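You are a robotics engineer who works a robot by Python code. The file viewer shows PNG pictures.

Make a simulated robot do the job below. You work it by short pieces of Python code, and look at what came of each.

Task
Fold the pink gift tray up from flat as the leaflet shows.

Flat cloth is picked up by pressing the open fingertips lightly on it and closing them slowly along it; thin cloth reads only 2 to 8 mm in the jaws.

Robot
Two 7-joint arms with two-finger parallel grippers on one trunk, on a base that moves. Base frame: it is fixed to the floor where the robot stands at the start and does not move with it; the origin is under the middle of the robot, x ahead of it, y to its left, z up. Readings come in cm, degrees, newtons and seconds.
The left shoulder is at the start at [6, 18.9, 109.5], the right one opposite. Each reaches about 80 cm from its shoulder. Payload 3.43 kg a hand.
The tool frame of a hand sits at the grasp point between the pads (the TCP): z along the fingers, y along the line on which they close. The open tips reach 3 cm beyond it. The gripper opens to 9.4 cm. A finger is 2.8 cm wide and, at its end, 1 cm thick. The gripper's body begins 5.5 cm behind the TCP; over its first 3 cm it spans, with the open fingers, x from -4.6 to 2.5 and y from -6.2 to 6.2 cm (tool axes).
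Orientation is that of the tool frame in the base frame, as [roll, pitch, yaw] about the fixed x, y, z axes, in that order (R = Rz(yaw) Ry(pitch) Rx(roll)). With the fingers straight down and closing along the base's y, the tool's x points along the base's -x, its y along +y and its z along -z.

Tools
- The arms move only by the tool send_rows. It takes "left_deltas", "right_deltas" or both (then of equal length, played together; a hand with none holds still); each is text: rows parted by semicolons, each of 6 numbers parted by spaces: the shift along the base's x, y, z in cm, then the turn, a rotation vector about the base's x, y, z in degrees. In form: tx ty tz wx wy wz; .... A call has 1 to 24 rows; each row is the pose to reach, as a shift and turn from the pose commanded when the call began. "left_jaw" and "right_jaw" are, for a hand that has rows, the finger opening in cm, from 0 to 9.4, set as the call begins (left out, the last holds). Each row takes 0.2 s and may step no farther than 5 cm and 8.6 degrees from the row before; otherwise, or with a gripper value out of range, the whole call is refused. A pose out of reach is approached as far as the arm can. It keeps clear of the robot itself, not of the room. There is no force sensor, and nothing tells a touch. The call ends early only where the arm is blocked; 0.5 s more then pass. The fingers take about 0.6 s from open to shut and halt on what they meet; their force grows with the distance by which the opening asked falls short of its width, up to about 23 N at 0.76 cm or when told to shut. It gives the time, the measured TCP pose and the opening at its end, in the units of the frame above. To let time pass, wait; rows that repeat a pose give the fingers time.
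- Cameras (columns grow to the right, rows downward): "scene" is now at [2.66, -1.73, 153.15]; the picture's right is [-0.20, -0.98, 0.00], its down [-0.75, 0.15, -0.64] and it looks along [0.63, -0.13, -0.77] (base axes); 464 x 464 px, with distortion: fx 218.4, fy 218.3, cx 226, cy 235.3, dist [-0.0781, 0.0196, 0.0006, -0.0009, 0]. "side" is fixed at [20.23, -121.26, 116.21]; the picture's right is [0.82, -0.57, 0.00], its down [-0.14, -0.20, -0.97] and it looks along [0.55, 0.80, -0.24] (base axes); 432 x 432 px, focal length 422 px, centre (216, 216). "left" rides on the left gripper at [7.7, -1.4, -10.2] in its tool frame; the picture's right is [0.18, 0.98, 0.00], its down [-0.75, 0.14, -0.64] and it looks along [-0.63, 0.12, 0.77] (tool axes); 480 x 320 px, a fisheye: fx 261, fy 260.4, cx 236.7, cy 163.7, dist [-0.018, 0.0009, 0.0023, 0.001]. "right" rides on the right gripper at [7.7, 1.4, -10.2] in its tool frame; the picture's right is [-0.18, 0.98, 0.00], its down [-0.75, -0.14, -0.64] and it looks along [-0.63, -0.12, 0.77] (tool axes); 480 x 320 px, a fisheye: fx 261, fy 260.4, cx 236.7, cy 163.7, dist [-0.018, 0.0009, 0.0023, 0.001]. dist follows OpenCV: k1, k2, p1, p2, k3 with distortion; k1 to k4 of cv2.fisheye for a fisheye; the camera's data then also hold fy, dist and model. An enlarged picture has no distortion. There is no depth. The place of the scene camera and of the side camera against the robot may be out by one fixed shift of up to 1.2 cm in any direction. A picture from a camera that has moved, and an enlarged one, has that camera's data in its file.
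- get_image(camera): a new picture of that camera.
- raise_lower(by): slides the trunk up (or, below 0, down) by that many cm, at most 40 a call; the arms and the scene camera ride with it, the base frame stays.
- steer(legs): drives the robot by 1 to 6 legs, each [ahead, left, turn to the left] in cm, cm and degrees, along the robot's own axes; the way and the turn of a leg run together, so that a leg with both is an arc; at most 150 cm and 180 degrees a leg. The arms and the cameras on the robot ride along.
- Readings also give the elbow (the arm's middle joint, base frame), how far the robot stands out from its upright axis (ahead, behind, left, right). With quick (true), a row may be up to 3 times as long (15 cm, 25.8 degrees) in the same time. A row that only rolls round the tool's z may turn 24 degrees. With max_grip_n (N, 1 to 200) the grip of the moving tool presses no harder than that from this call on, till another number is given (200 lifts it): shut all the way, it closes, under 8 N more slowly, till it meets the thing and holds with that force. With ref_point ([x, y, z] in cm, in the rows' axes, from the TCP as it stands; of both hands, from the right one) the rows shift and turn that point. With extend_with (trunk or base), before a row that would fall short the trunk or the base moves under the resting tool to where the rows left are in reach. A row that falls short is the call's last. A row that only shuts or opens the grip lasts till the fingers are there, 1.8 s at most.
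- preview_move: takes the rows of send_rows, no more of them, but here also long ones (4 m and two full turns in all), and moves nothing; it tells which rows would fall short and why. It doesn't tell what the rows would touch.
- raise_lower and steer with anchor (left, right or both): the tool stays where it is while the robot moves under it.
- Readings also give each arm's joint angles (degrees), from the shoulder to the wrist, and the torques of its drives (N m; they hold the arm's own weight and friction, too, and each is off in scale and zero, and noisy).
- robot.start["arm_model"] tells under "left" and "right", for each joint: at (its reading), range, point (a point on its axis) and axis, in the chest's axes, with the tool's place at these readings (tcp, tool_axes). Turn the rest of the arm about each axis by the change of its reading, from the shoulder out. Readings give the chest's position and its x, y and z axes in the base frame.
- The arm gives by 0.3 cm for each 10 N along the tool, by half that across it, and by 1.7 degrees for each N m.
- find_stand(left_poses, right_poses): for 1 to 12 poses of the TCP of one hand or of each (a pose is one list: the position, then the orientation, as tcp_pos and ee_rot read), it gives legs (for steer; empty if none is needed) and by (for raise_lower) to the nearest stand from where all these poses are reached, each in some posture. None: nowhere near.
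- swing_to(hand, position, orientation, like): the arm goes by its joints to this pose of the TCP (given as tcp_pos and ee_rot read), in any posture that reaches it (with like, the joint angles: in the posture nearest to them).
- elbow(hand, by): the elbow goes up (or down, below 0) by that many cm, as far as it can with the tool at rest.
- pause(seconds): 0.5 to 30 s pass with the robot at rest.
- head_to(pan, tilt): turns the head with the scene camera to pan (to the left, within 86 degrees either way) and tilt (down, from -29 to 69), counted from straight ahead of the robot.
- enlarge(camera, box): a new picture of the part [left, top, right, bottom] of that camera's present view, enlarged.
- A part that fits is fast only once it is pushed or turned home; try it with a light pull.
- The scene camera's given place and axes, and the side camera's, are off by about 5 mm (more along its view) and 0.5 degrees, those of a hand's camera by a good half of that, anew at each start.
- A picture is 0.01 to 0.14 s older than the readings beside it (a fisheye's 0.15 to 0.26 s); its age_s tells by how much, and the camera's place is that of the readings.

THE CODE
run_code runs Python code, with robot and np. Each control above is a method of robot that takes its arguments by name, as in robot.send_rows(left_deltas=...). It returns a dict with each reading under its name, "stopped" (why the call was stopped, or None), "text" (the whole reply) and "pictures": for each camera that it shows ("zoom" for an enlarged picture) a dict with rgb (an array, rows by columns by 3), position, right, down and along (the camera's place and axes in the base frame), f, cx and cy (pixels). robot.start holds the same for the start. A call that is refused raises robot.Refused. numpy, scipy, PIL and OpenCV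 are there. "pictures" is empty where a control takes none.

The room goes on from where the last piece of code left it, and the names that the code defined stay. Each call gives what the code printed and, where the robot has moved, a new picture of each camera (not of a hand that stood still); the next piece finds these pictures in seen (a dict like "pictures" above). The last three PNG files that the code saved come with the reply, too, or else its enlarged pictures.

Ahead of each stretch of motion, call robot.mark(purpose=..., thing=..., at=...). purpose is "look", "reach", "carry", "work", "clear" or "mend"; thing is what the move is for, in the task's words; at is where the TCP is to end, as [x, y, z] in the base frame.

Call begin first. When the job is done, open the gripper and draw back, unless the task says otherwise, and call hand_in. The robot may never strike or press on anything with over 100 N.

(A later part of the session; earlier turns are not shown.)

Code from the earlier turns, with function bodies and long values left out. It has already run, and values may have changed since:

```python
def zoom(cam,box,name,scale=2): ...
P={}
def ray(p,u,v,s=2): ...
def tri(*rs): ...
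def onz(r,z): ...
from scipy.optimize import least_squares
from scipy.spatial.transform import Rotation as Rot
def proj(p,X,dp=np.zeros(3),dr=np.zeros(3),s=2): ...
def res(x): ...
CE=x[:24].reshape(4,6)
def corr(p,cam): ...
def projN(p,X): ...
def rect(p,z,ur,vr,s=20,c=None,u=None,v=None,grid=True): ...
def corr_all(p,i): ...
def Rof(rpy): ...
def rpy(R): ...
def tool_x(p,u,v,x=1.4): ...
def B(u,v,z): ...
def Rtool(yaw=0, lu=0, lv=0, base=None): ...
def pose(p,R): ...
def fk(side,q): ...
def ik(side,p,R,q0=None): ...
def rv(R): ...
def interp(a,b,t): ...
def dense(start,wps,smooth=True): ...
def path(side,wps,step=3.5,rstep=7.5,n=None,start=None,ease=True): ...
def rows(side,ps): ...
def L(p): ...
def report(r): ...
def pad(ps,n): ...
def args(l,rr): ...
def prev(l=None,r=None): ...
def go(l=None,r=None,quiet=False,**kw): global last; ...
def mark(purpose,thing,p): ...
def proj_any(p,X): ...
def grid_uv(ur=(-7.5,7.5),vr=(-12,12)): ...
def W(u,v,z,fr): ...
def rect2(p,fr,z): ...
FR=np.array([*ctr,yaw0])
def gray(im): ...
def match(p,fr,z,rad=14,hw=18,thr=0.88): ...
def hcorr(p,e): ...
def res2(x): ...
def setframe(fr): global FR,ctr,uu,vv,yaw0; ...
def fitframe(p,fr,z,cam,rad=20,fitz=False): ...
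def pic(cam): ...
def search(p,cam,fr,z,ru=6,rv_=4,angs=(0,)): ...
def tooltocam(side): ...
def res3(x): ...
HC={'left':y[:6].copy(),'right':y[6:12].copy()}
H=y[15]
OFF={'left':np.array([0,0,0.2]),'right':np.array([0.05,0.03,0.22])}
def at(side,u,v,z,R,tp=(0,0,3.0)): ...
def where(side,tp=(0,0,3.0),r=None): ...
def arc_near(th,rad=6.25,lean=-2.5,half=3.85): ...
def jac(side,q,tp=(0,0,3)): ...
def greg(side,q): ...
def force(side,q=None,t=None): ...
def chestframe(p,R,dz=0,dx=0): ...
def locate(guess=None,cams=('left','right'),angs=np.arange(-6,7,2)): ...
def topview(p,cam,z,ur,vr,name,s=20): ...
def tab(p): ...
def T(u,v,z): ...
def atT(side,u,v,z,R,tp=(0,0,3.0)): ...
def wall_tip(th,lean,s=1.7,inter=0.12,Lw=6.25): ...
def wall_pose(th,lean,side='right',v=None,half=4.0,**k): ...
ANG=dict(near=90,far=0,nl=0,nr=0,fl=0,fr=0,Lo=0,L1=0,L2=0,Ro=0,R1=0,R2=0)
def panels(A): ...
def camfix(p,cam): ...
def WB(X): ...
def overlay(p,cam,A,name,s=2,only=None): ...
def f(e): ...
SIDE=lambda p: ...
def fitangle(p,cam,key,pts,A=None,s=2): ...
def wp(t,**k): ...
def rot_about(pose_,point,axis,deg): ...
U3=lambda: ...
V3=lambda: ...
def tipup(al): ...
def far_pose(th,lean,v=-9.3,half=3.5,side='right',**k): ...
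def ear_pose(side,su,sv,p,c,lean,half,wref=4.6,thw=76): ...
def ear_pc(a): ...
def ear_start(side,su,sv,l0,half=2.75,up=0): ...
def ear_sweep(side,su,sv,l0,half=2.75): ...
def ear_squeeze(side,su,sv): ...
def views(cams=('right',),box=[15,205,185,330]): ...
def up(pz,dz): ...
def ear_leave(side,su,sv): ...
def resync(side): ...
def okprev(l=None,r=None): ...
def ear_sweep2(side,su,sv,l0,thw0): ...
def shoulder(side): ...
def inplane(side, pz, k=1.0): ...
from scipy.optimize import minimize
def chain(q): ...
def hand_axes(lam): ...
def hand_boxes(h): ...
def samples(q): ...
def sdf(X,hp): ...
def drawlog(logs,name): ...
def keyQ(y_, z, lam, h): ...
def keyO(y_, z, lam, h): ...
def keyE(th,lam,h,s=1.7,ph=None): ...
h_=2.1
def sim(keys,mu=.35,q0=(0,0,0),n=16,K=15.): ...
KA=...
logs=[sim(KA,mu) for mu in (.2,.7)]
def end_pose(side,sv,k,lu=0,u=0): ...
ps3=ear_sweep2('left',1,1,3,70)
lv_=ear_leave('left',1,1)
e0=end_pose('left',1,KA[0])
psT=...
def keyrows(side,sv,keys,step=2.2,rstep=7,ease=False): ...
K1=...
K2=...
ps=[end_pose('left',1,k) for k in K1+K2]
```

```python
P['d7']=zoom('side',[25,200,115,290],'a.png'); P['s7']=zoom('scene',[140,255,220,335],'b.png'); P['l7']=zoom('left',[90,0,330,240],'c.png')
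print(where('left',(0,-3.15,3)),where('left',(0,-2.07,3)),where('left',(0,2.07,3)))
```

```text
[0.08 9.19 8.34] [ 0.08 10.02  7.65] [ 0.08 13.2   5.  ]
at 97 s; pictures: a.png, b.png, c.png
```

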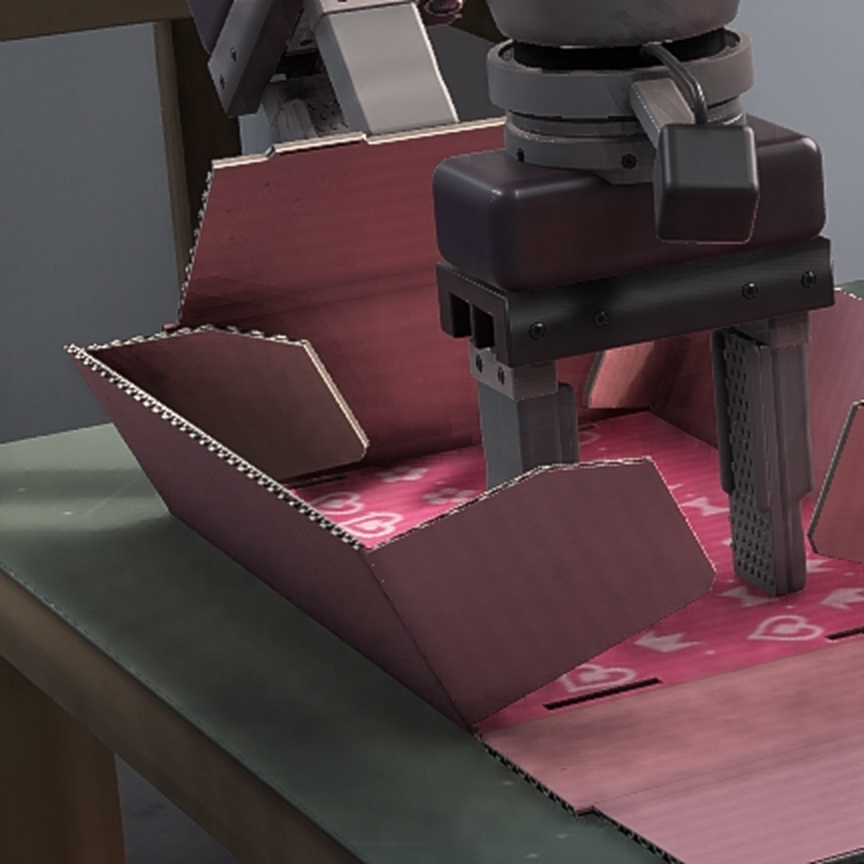

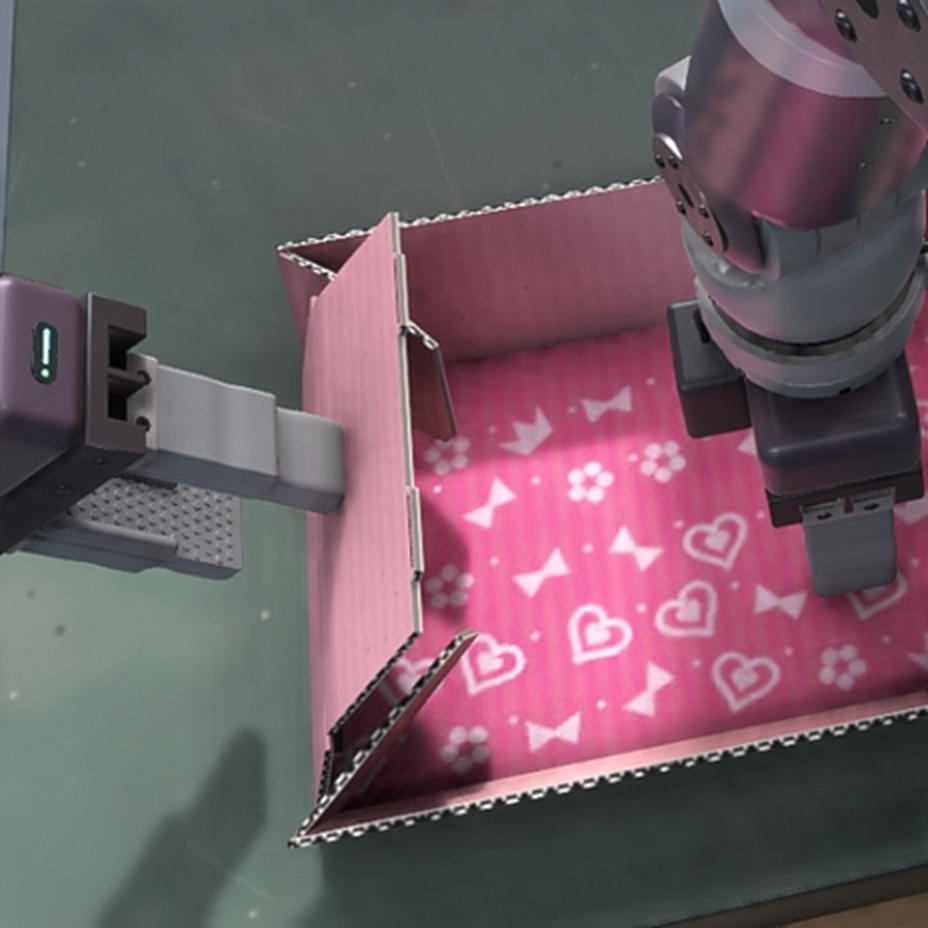

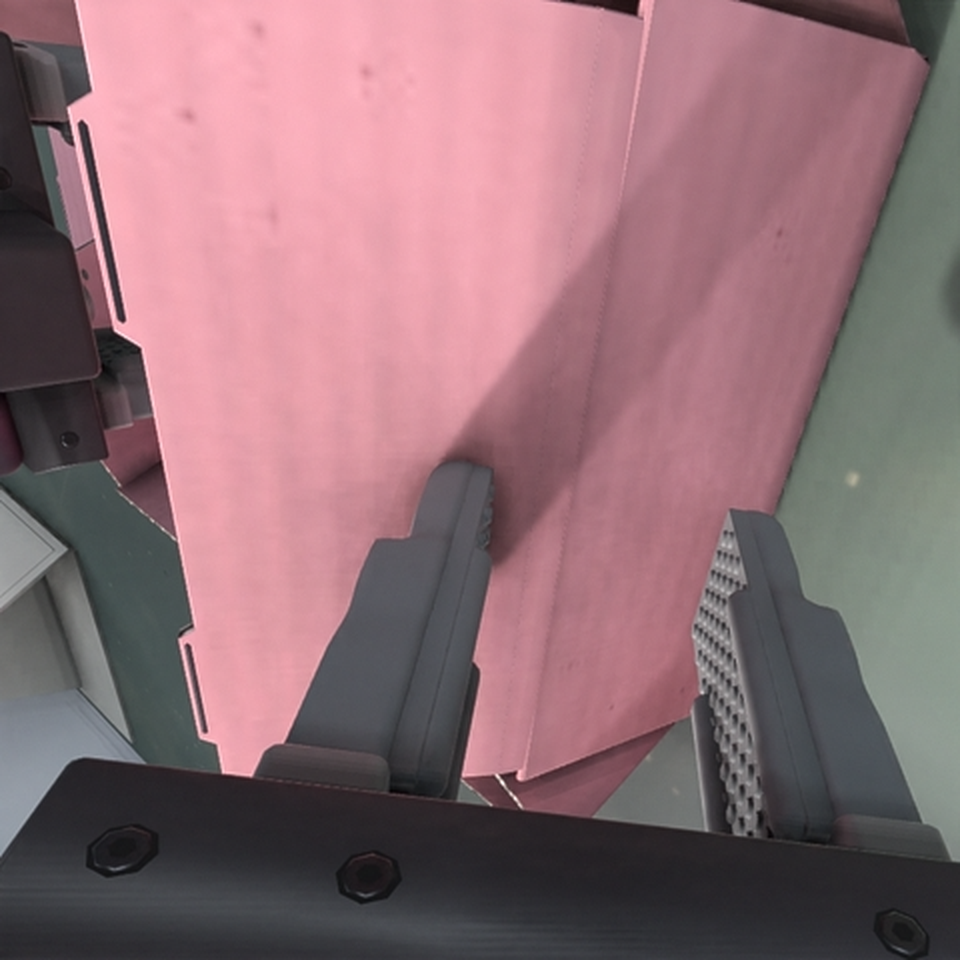

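```python
def scenefix(p,fr=None):
    # register the scene camera on the tray floor print
    f=fitframe(p,FR,H,'scene',rad=24) 
    q=dict(p)
    if f is not None:
        a=np.radians(FR[2]-f[2]); Q=Rot.from_euler('z',a).as_matrix(); c=np.array([*f[:2],0]); c2=np.array([*FR[:2],0])
        q['position']=c2+Q@(p['position']-c)
        for k in('right','down','along'): q[k]=Q@p[k]
    return q
def scene_cal(p):
    q=dict(p); R=Rot.from_rotvec(np.radians(CE[0,3:])).as_matrix(); q['position']=p['position']+CE[0,:3]+[0.4,0.07,-0.09]
    for k in('right','down','along'): q[k]=R@p[k]
    return q
def fitA(keys,pts,A):
    def f(x):
        A2=dict(A);A2.update(zip(keys,x)); pn=panels(A2); r=[]
        for q,k,i,u,v in pts:
            a,b=proj_any(q,WB(pn[k][i])); r+=[a-u/2,b-v/2]
        return np.r_[r,(x-np.array([A[k] for k in keys]))*0.003]
    s=least_squares(f,np.array([A[k] for k in keys],float)); print(dict(zip(keys,s.x.round(1))),np.abs(s.fun).max().round(1)); A.update(zip(keys,s.x))
qs=scenefix(scene_cal(P['s7'])); qd=SIDE(P['d7'])
pts=[(qs,'L2',2,417,633),(qs,'L2',1,393,213),(qs,'Lo',1,313,297),(qs,'Lo',2,329,735),(qd,'L2',2,214,162),(qd,'Lo',2,168,326),
(qs,'near',1,293,843),(qs,'far',1,278,248),(qd,'near',1,68,347),(qd,'near',2,368,550),(qd,'nl',3,305,342),(qd,'nl',2,368,443),(qs,'nl',3,470,632),(qs,'fl',3,437,346),(qs,'fl',2,455,433),(qd,'nr',3,650,459),(qd,'nr',2,715,570)]
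ANG.update(Lo=100,L1=10,L2=10,nl=120,fl=120)
fitA(['Lo','L1','L2','near','far','nl','fl','nr'],pts,ANG)
overlay(qs,'x',ANG,'a.png'); overlay(P['l7'],'left',ANG,'b.png',only=['Lo','L1','L2','floor'])
```

```text
scene n 69 frame [54.96 -6.89  5.07] z 75.94 rms 0.22
{'Lo': np.float64(105.0), 'L1': np.float64(18.0), 'L2': np.float64(0.0), 'near': np.float64(66.9), 'far': np.float64(64.8), 'nl': np.float64(137.9), 'fl': np.float64(137.8), 'nr': np.float64(81.8)} 7.7
at 97 s; pictures: a.png, b.png
```

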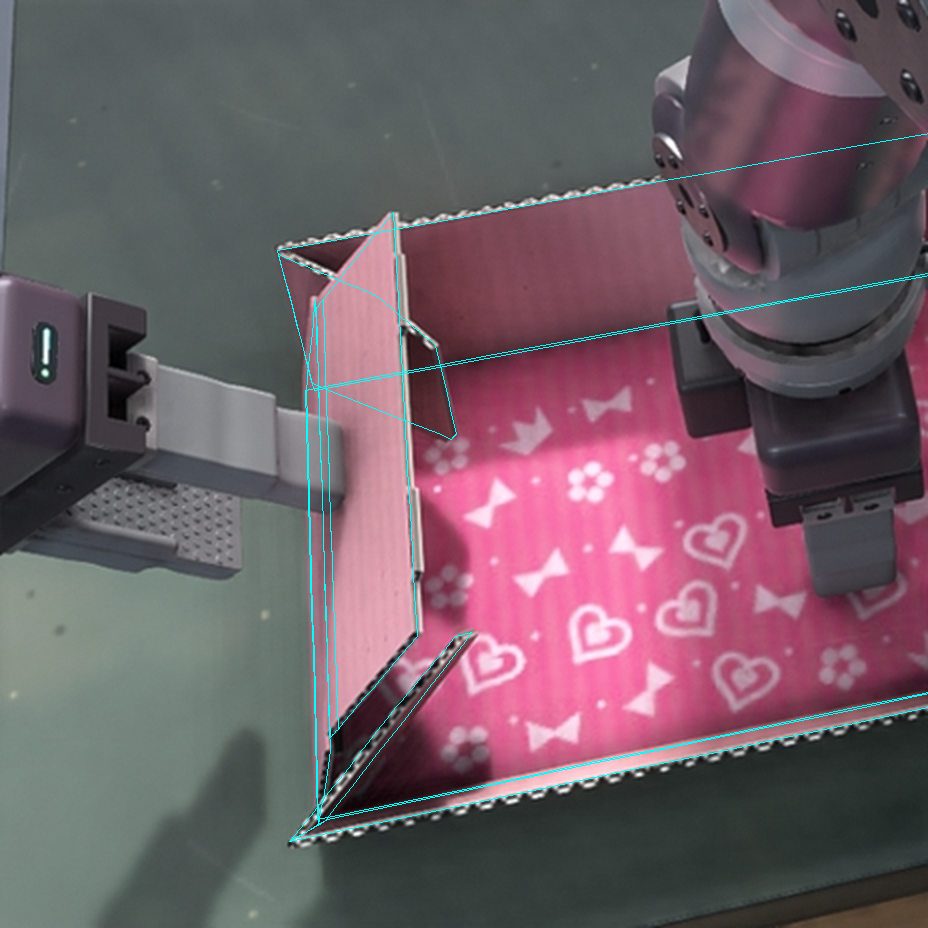

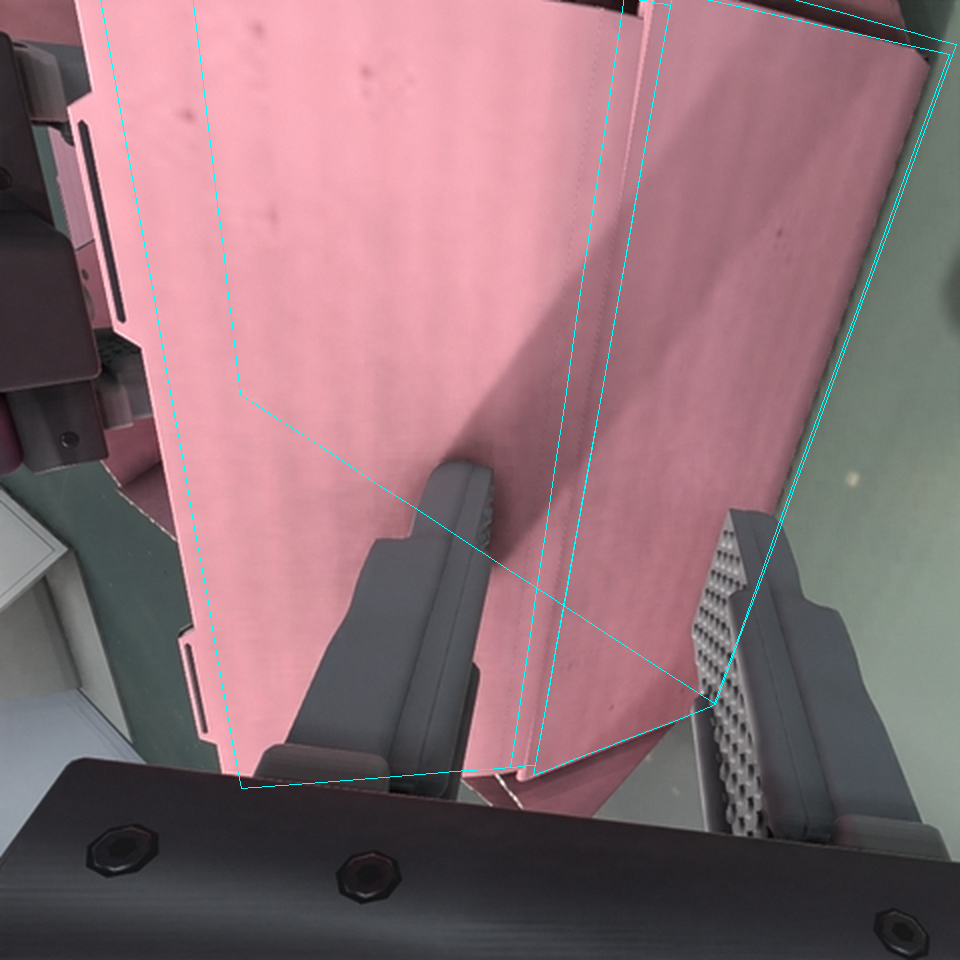

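```python
def sim2(keys,mu=.35,q0=(0,0,0),pk=(0,0,0),e0=.227,n=14,My=15.5,hard=2.5):
    ty=np.radians(13); q=np.r_[np.radians(q0),e0,0]; peak=np.maximum(np.radians(pk),ty); log=[]; hp0=np.array(keys[0],float); kc=60
    sc=np.array([.1,.2,.2,.25,1.])
    for k0,k1 in zip(keys[:-1],keys[1:]):
        for t in np.arange(1,n+1)/n:
            hp=np.array(k0)+(np.array(k1)-np.array(k0))*t
            d0,a0,b0=sdf(samples(q),hp0); N0=kc*np.maximum(-d0,0); act=N0>0
            rest=np.minimum(peak-ty,peak/2); Mp=My+hard*(peak-1); kk=Mp/(peak-rest)
            def E(xs):
                x=xs*sc; e=0
                for i in range(3):
                    e+= .5*kk[i]*(peak[i]-rest[i])**2+Mp[i]*(x[i]-peak[i])+.5*hard*(x[i]-peak[i])**2 if x[i]>peak[i] else .5*kk[i]*(x[i]-rest[i])**2
                X=samples(x); d,a,b=sdf(X,hp); e+=.5*kc*np.sum(np.maximum(-d,0)**2)
                if act.any(): e+=mu*np.sum(N0[act]*np.sqrt((a-a0)[act]**2+(b-b0)[act]**2+1e-3))
                e+=3000*max(0,-x[0])**2+100*np.sum(np.maximum(-X[-1,1]+.15,0)**2)*(x[0]>.8)
                e+=4.5*(x[3]-.18)**2+1.05*x[4]**2
                p,ts=chain(x); nrm=np.c_[-np.sin(ts),np.cos(ts)]
                top=np.array([-.28+4.72*np.sin(x[3]),5.3+1.92*np.cos(x[3])-x[4]]); tip=np.array([-.28+7.1*np.sin(x[3]),3.3-1.5*x[4]])
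                side=np.array([-.28+(2.0-x[4])*np.tan(np.clip(x[3],-1.2,1.2))*(.85),6.0])
                e+=30*max(0,.28-(tip-p[0])@nrm[0])**2+60*max(0,.28-(side-p[0])@nrm[0])**2+100*max(0,x[4]-1.5)**2
                if x[0]>.7:
                    for j in (1,2): e+=30*max(0,.2-(top-p[j])@nrm[j])**2
                return e
            for rep in range(3):
                xs=q/sc; q=minimize(E,xs,method='SLSQP',bounds=list(zip(xs-.2,xs+.2)),options=dict(maxiter=30,ftol=1e-7)).x*sc
                if np.abs(q/sc-xs).max()<.19: break
            peak=np.maximum(peak,q[:3]); hp0=hp
        log.append((hp,q.copy(),kc*np.maximum(-sdf(samples(q),hp)[0],0).sum()))
    return log
h2=2.5
KC=[keyO(1.2,5.15,40,h_),keyQ(-0.6,10.0,40,h2),keyQ(0.5,11.8,39,h2),keyQ(-1.2,11.9,39,h2),keyQ(-2.6,11.1,39,h2),keyQ(-3.4,9.8,39,h2),keyO(1.1,5.3,37,h2),keyO(0.2,5.2,32,h2),keyO(0.15,5.2,16,h2),keyO(0.25,4.9,0,h2),keyO(0.45,3.6,0,h2),keyO(0.5,2.6,0,1.6),keyO(0.5,1.5,0,0.8)]
logs=[sim2(KC,mu,q0=(105,9,9),pk=(105,0,0),e0=-.8) for mu in (.15,.4,.75)]; drawlog(logs,'a.png')
```

```text
at 97 s; pictures: a.png
```

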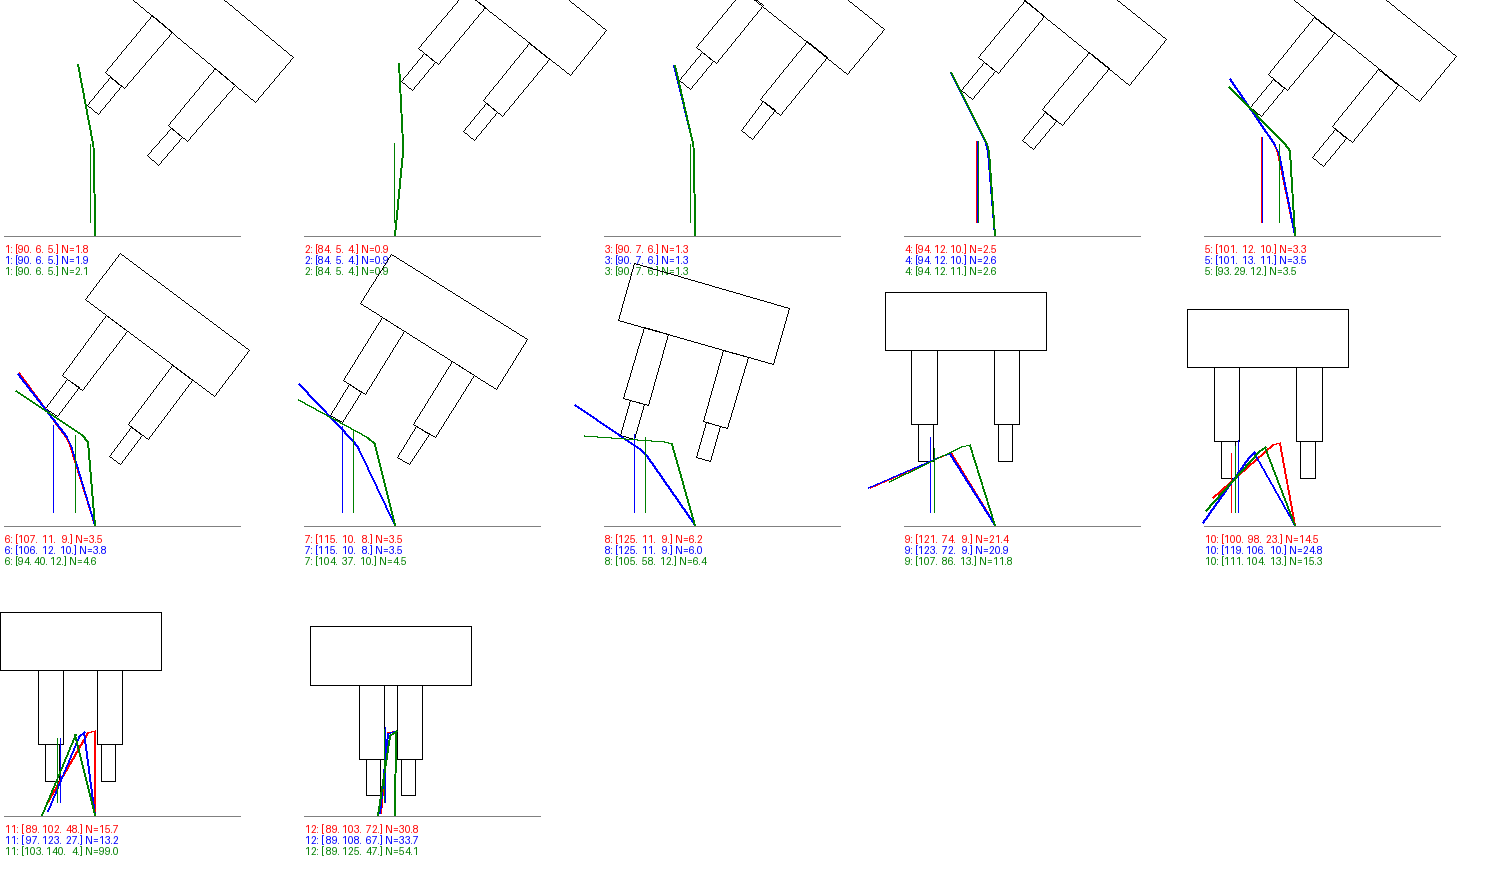

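```python
h3=3.7
KD=[keyO(1.2,5.15,40,h_),keyQ(-0.6,10.2,40,h3),keyQ(-0.2,12.2,38,h3),keyQ(-2.2,12.2,37,h3),keyQ(-4.2,11.3,35,h3),keyQ(-5.6,10.0,32,h3),keyQ(-6.4,8.5,27,h3),keyQ(-6.6,7.0,19,h3),keyQ(-6.3,5.6,10,3.2),keyO(0.5,4.6,2,2.5),keyO(0.5,3.4,0,2.0),keyO(0.5,2.4,0,1.4),keyO(0.5,1.5,0,0.8)]
logs=[sim2(KD,mu,q0=(105,9,9),pk=(105,0,0),e0=-.8) for mu in (.15,.4,.75)]; drawlog(logs,'a.png')
```

```text
at 97 s; pictures: a.png
```

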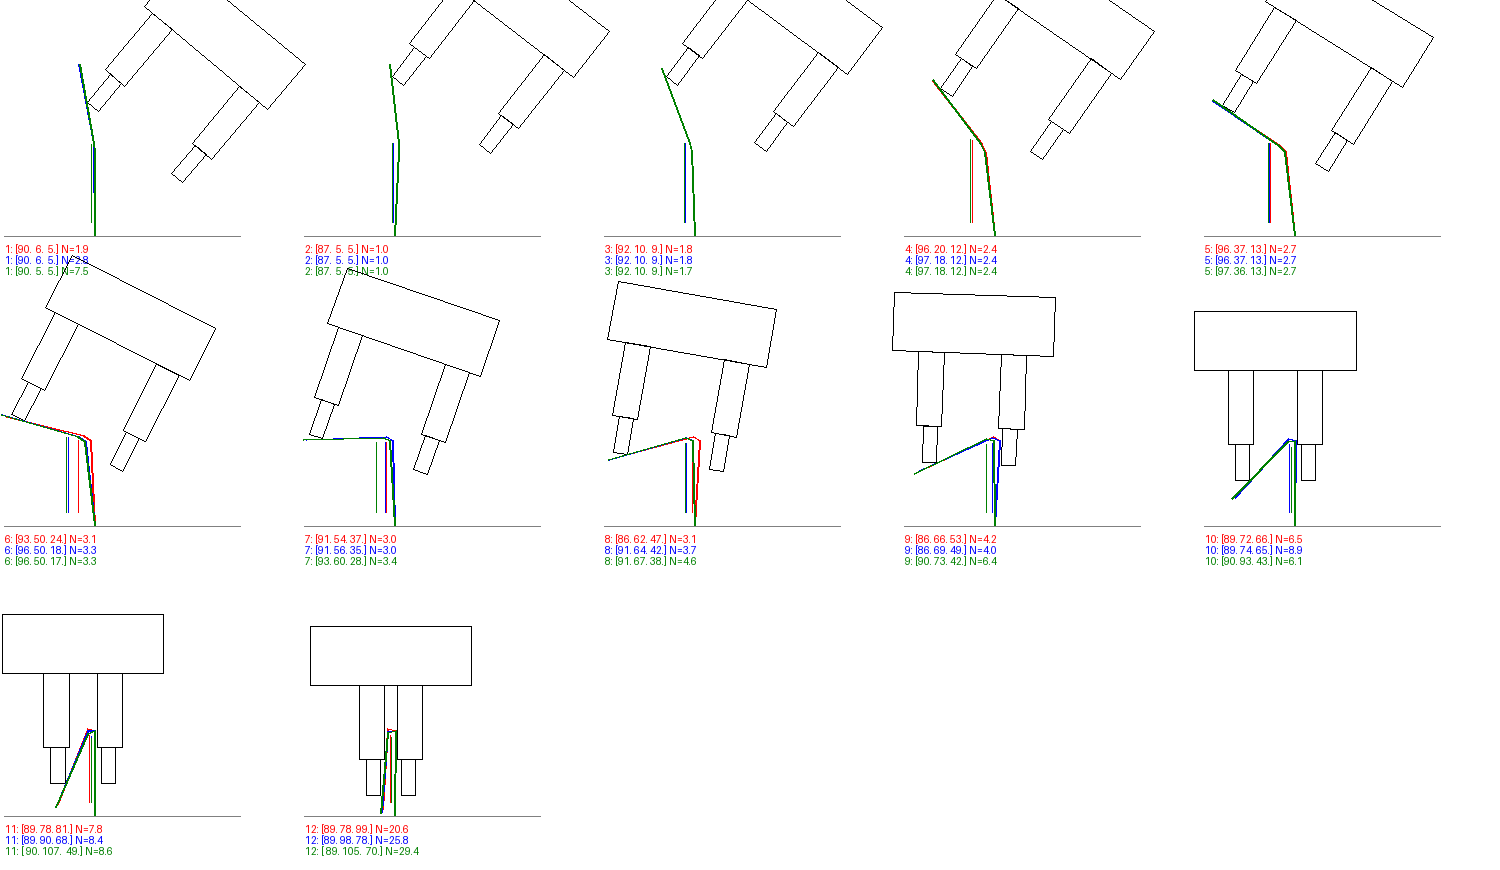

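```python
ps0=[end_pose('left',1,k) for k in (keyQ(-1.0,8.8,40,h_),keyQ(0.8,9.8,39,h_),keyQ(1.4,10.9,38,h_))]
ps=[end_pose('left',1,k) for k in (keyQ(-0.2,12.1,38,h3),keyQ(-1.2,12.2,37.5,h3),keyQ(-2.7,12.0,36.5,h3),keyQ(-4.2,11.25,35,h3),keyQ(-5.5,10.0,32,h3))]
okprev(ps0+ps)
mark('mend','left inner wall',ps0[-1][0]); r=go(ps0,quiet=True)
mark('work','left inner wall',ps[-1][0]); r=go(ps,left_jaw=7.4)
P['d7']=zoom('side',[25,200,115,290],'a.png'); P['s7']=zoom('scene',[140,255,220,335],'b.png'); P['l7']=zoom('left',[70,0,370,240],'c.png')
```

```text
PREVIEW 8 0 every row is in reach
left uvz [ 0.15 12.09 86.21] err [ 0.15 -0.02  0.28] rot err [-0.2 -0.2  0.8] jaw 7.41 q [10.5, 39.6, 32.9, 94.9, 62.5, 36.3, -69.1] tq [0.12, -12.64, -7.74, 0.1, -0.16, 0.69, -0.08]
right uvz [-0.17 -6.12 79.33] err [-0.12  0.5   0.92] rot err [ 0.  -0.   0.3] jaw 5.52 q [-23.5, 38.7, 51.7, 70.5, 0.0, 19.0, -66.4] tq [-0.13, -6.22, -3.76, -1.85, -0.02, -1.01, -0.01]
t 100.5 stopped None chest [14.57, -13.03, 115.39]
at 101 s; pictures: scene, left, side, a.png, b.png, c.png
```

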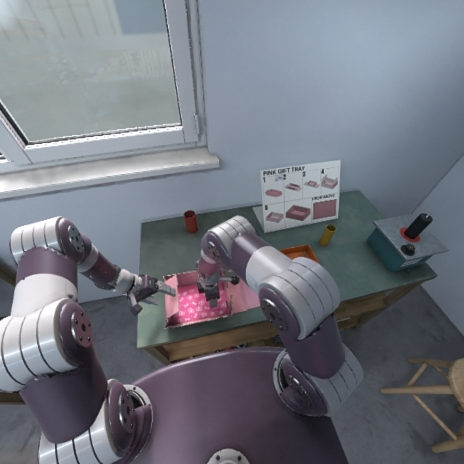

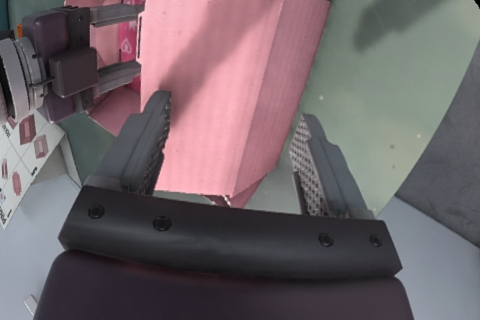

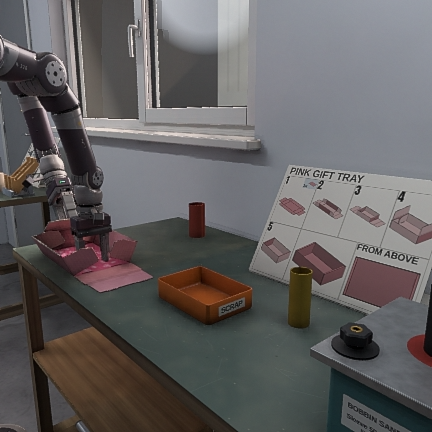

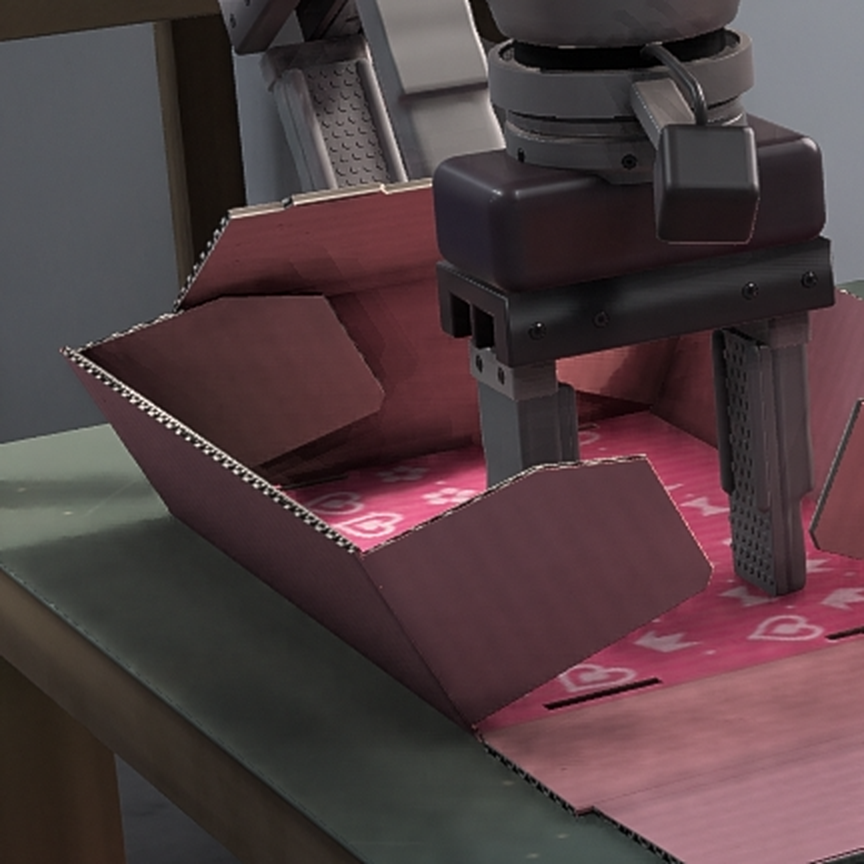

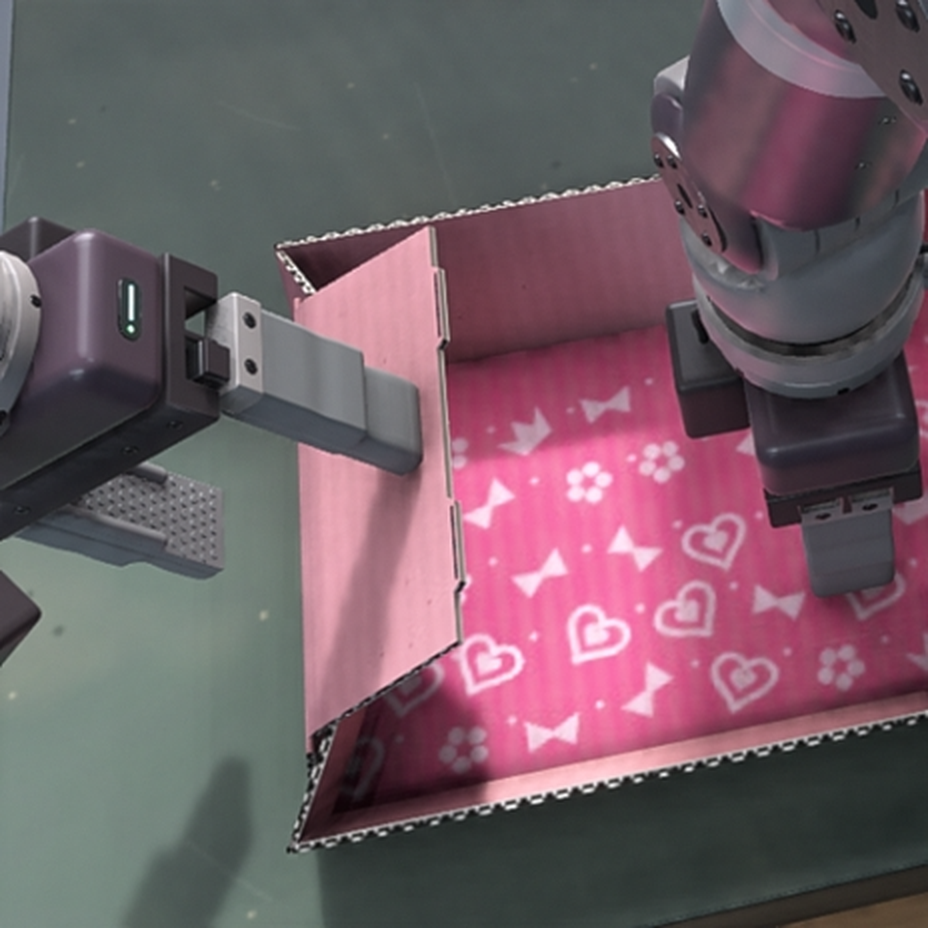

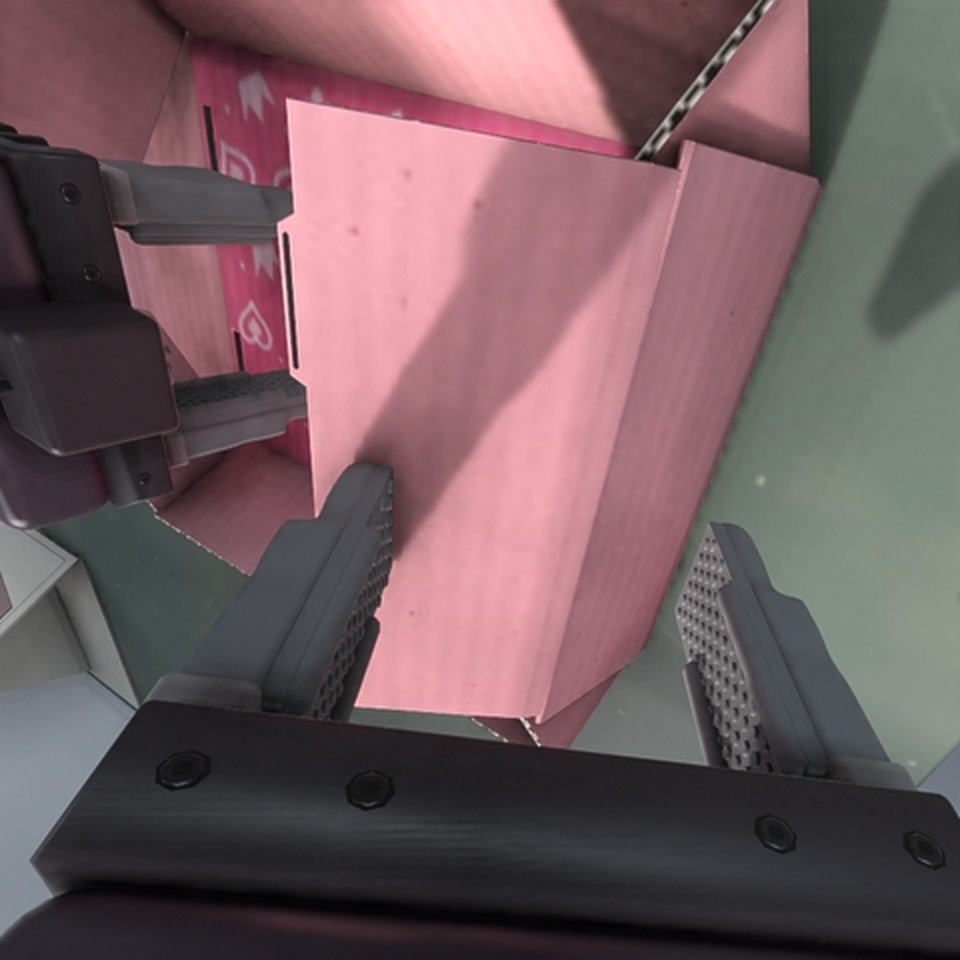

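```python
ps=[end_pose('left',1,k) for k in (keyQ(-6.1,9.1,29,h3),keyQ(-6.5,8.0,24.5,h3),keyQ(-6.6,6.9,18,h3),keyQ(-6.5,6.1,12,h3))]
okprev(ps)
mark('work','left inner wall',ps[-1][0]); r=go(ps)
P['d7']=zoom('side',[25,200,115,290],'a.png'); P['s7']=zoom('scene',[140,255,220,335],'b.png'); P['l7']=zoom('left',[70,0,370,240],'c.png')
```

```text
PREVIEW 4 0 every row is in reach
left uvz [ 0.17 10.62 85.4 ] err [ 0.17 -0.15  1.43] rot err [-2.1 -0.4  0.2] jaw 7.57 q [-1.3, 40.4, 25.8, 101.7, 51.7, 18.3, -49.1] tq [0.88, -3.38, -1.77, 0.61, -0.29, -3.0, -0.05]
right uvz [-0.17 -6.12 79.33] err [-0.12  0.5   0.92] rot err [ 0.1 -0.2  0.3] jaw 5.52 q [-23.5, 39.2, 51.5, 70.1, 0.2, 19.1, -66.6] tq [-0.18, -5.92, -2.1, 0.09, -0.01, -0.05, -0.01]
t 101.7 stopped None chest [14.23, -13.23, 115.54]
at 102 s; pictures: scene, left, side, a.png, b.png, c.png
```

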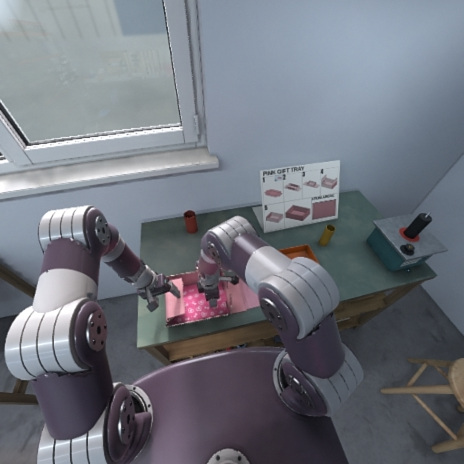

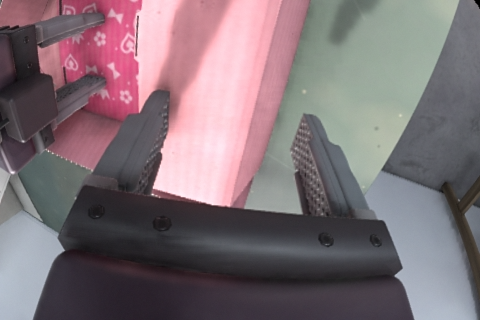

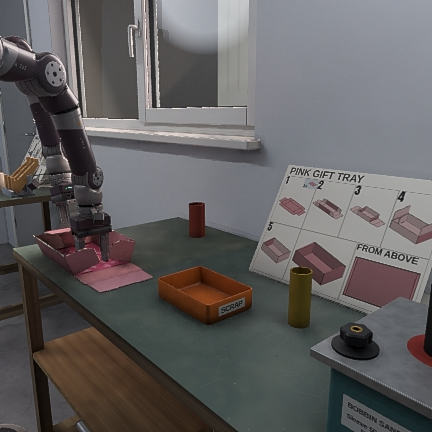

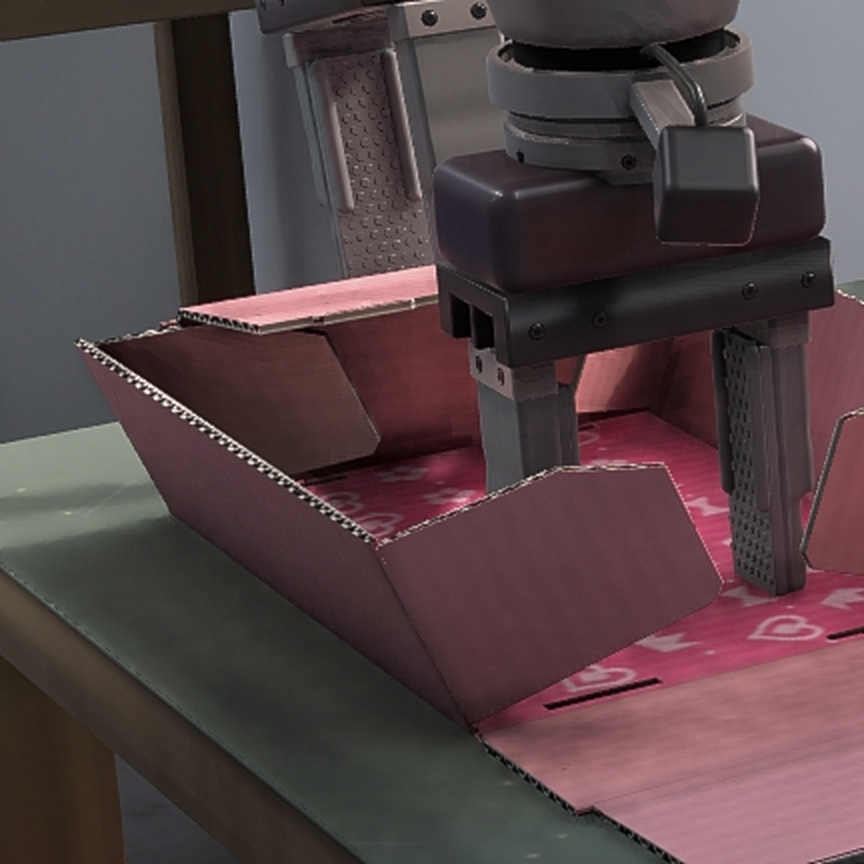

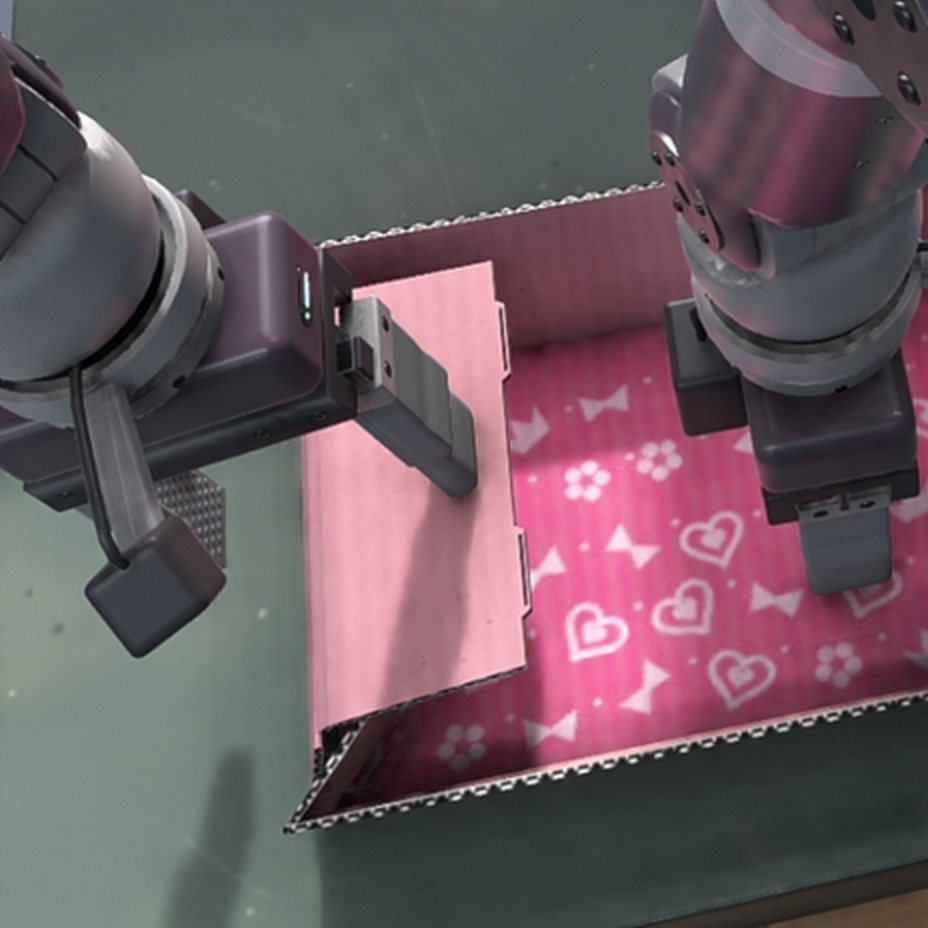

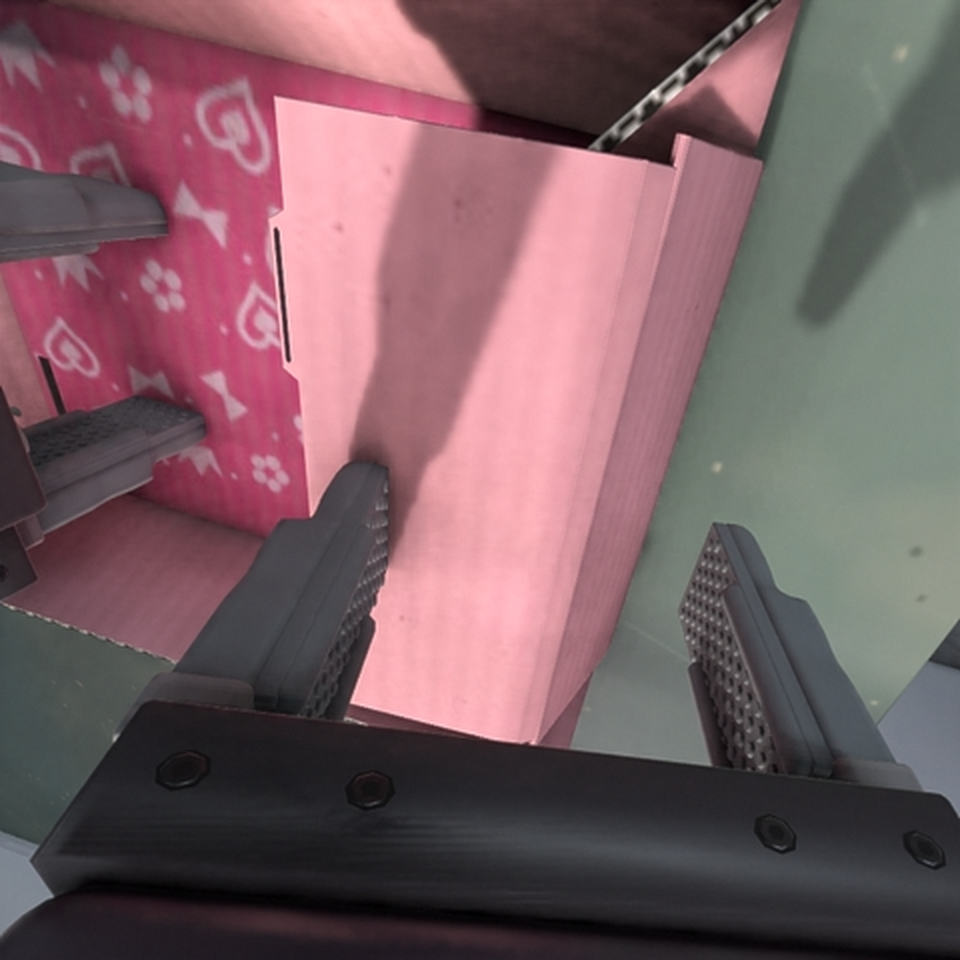

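```python
qs=scenefix(scene_cal(P['s7'])); qd=SIDE(P['d7']); ql=hcorr(P['l7'],HC['left']); ql['position']=ql['position']+0.25*V3()
pts=[(qs,'L2',2,526,667),(qs,'L2',1,492,263),(qs,'Lo',2,316,748),(qd,'L2',2,258,328),(qd,'L2',3,183,315),(ql,'L2',2,275,100),(ql,'Lo',2,682,140),
(qs,'near',1,287,828),(qd,'near',1,79,342),(qd,'near',2,378,543),(qd,'nl',3,325,335),(qd,'nl',2,380,443),(qd,'nr',3,665,466),(qd,'nr',2,722,583),(qs,'far',1,272,254)][:-1]
ANG.update(Lo=100,L1=50,L2=20,nl=120,fl=120,near=70,far=70)
fitA(['Lo','L1','L2','near','nl','nr'],pts,ANG); ANG.update(far=ANG['near'],fl=ANG['nl'])
pn=panels(ANG); print(pn['nl'].round(2)); print(pn['L1'].round(2),pn['L2'].round(2))
P['d8']=zoom('side',[30,222,80,262],'a.png'); overlay(P['d8'],'side',ANG,'b.png',only=['Lo','L1','L2','nl','near'])
print(where('left',(0,-4.4,3)))
```

```text
scene n 60 frame [54.95 -6.87  5.09] z 75.94 rms 0.23
{'Lo': np.float64(101.6), 'L1': np.float64(42.4), 'L2': np.float64(29.3), 'near': np.float64(69.9), 'nl': np.float64(131.5), 'nr': np.float64(81.0)} 13.4
[[-7.8  11.87  0.13]
 [-2.95  7.3   1.91]
 [-2.85  7.08  2.32]
 [-4.17  7.08  5.94]
 [-6.38  8.74  6.51]
 [-9.78 11.87  5.53]]
[[ 7.45 10.87  6.12]
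 [ 7.45 10.34  6.5 ]
 [-7.45 10.34  6.5 ]
 [-7.45 10.87  6.12]] [[ 7.45 10.34  6.5 ]
 [ 7.2   4.23  7.22]
 [-7.2   4.23  7.22]
 [-7.45 10.34  6.5 ]]
[0.19 5.62 7.28]
at 102 s; pictures: a.png, b.png
```

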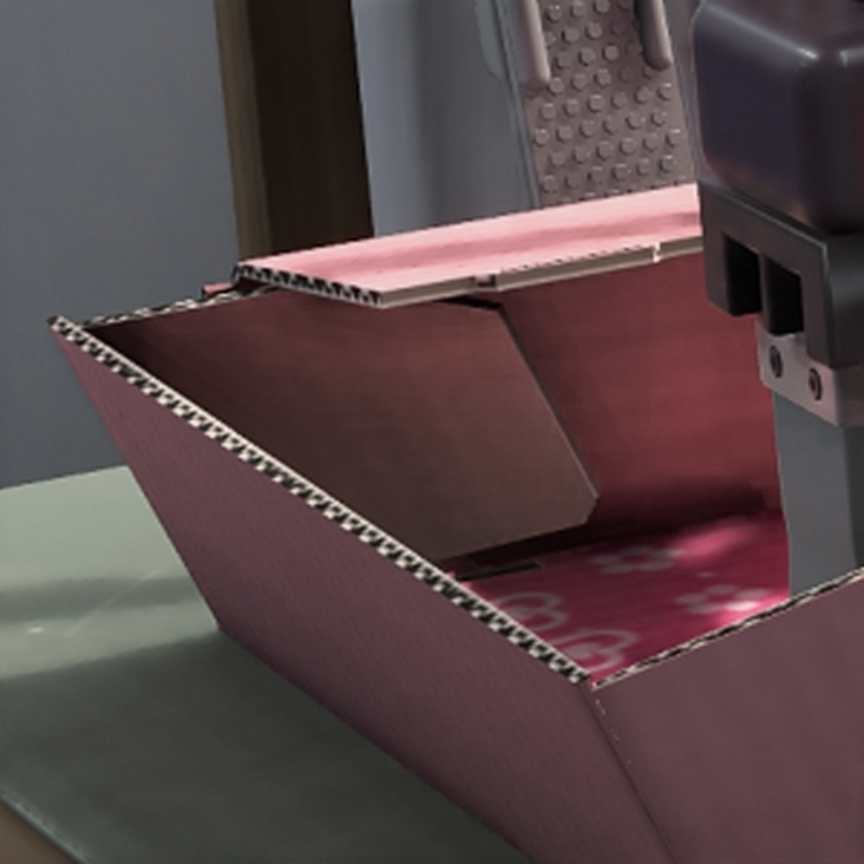

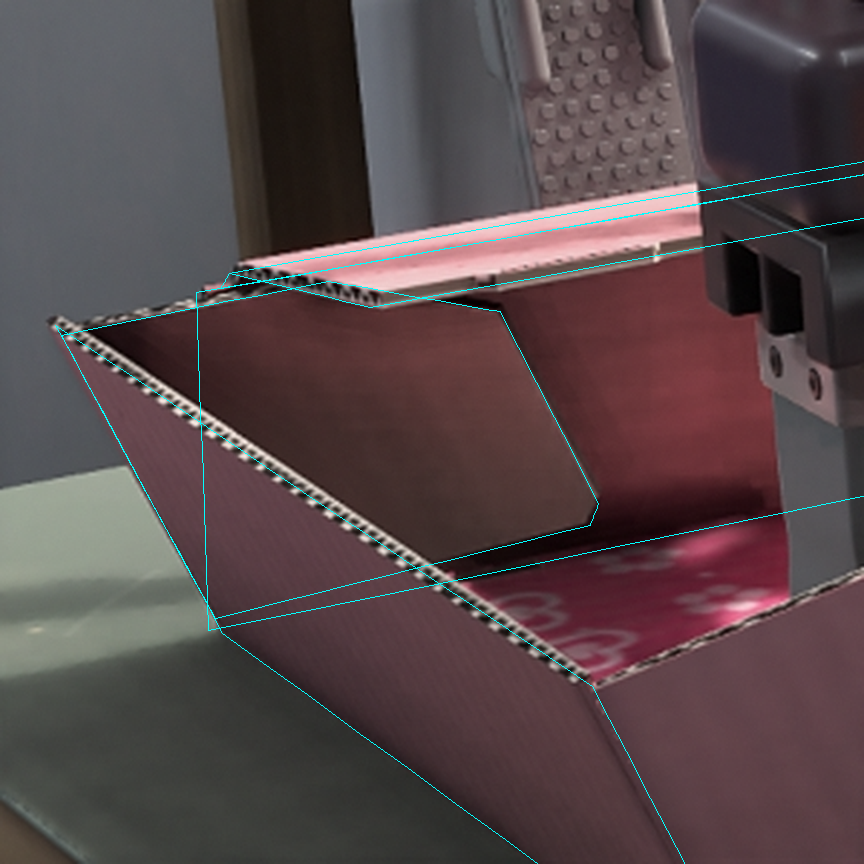

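```python
ps=[end_pose('left',1,k) for k in (keyQ(-6.4,7.3,18,h3),keyQ(-5.9,8.5,24,h3),keyQ(-4.6,9.7,29,h3),keyQ(-3.0,10.5,32,h3),keyQ(-0.9,11.0,34,h3),keyQ(1.3,11.0,35,h3))]
okprev(ps)
mark('mend','left inner wall',ps[-1][0]); r=go(ps)
P['d7']=zoom('side',[25,205,145,300],'a.png'); P['s7']=zoom('scene',[145,250,245,340],'b.png'); overlay(pic('right'),'right',dict(ANG,near=68,far=68,nr=81,fr=81),'c.png',only=['near','far','nr','fr','floor'])
```

```text
PREVIEW 6 0 every row is in reach
left uvz [-7.000e-02  1.873e+01  8.703e+01] err [-0.07 -0.17  0.4 ] rot err [-0.1 -0.5  0.3] jaw 7.41 q [21.8, 43.7, 27.3, 93.7, 52.0, 42.7, -69.3] tq [-0.69, -14.95, -8.25, -0.17, 0.35, 0.61, 0.0]
right uvz [-0.16 -6.11 79.33] err [-0.11  0.51  0.92] rot err [ 0.  -0.1  0.3] jaw 5.52 q [-23.5, 39.0, 51.7, 70.3, -0.1, 18.9, -66.4] tq [-0.66, -5.7, -3.87, -1.92, 0.1, -0.8, -0.07]
t 103.4 stopped None chest [14.53, -13.12, 115.6]
at 103 s; pictures: scene, left, side, a.png, b.png, c.png
```

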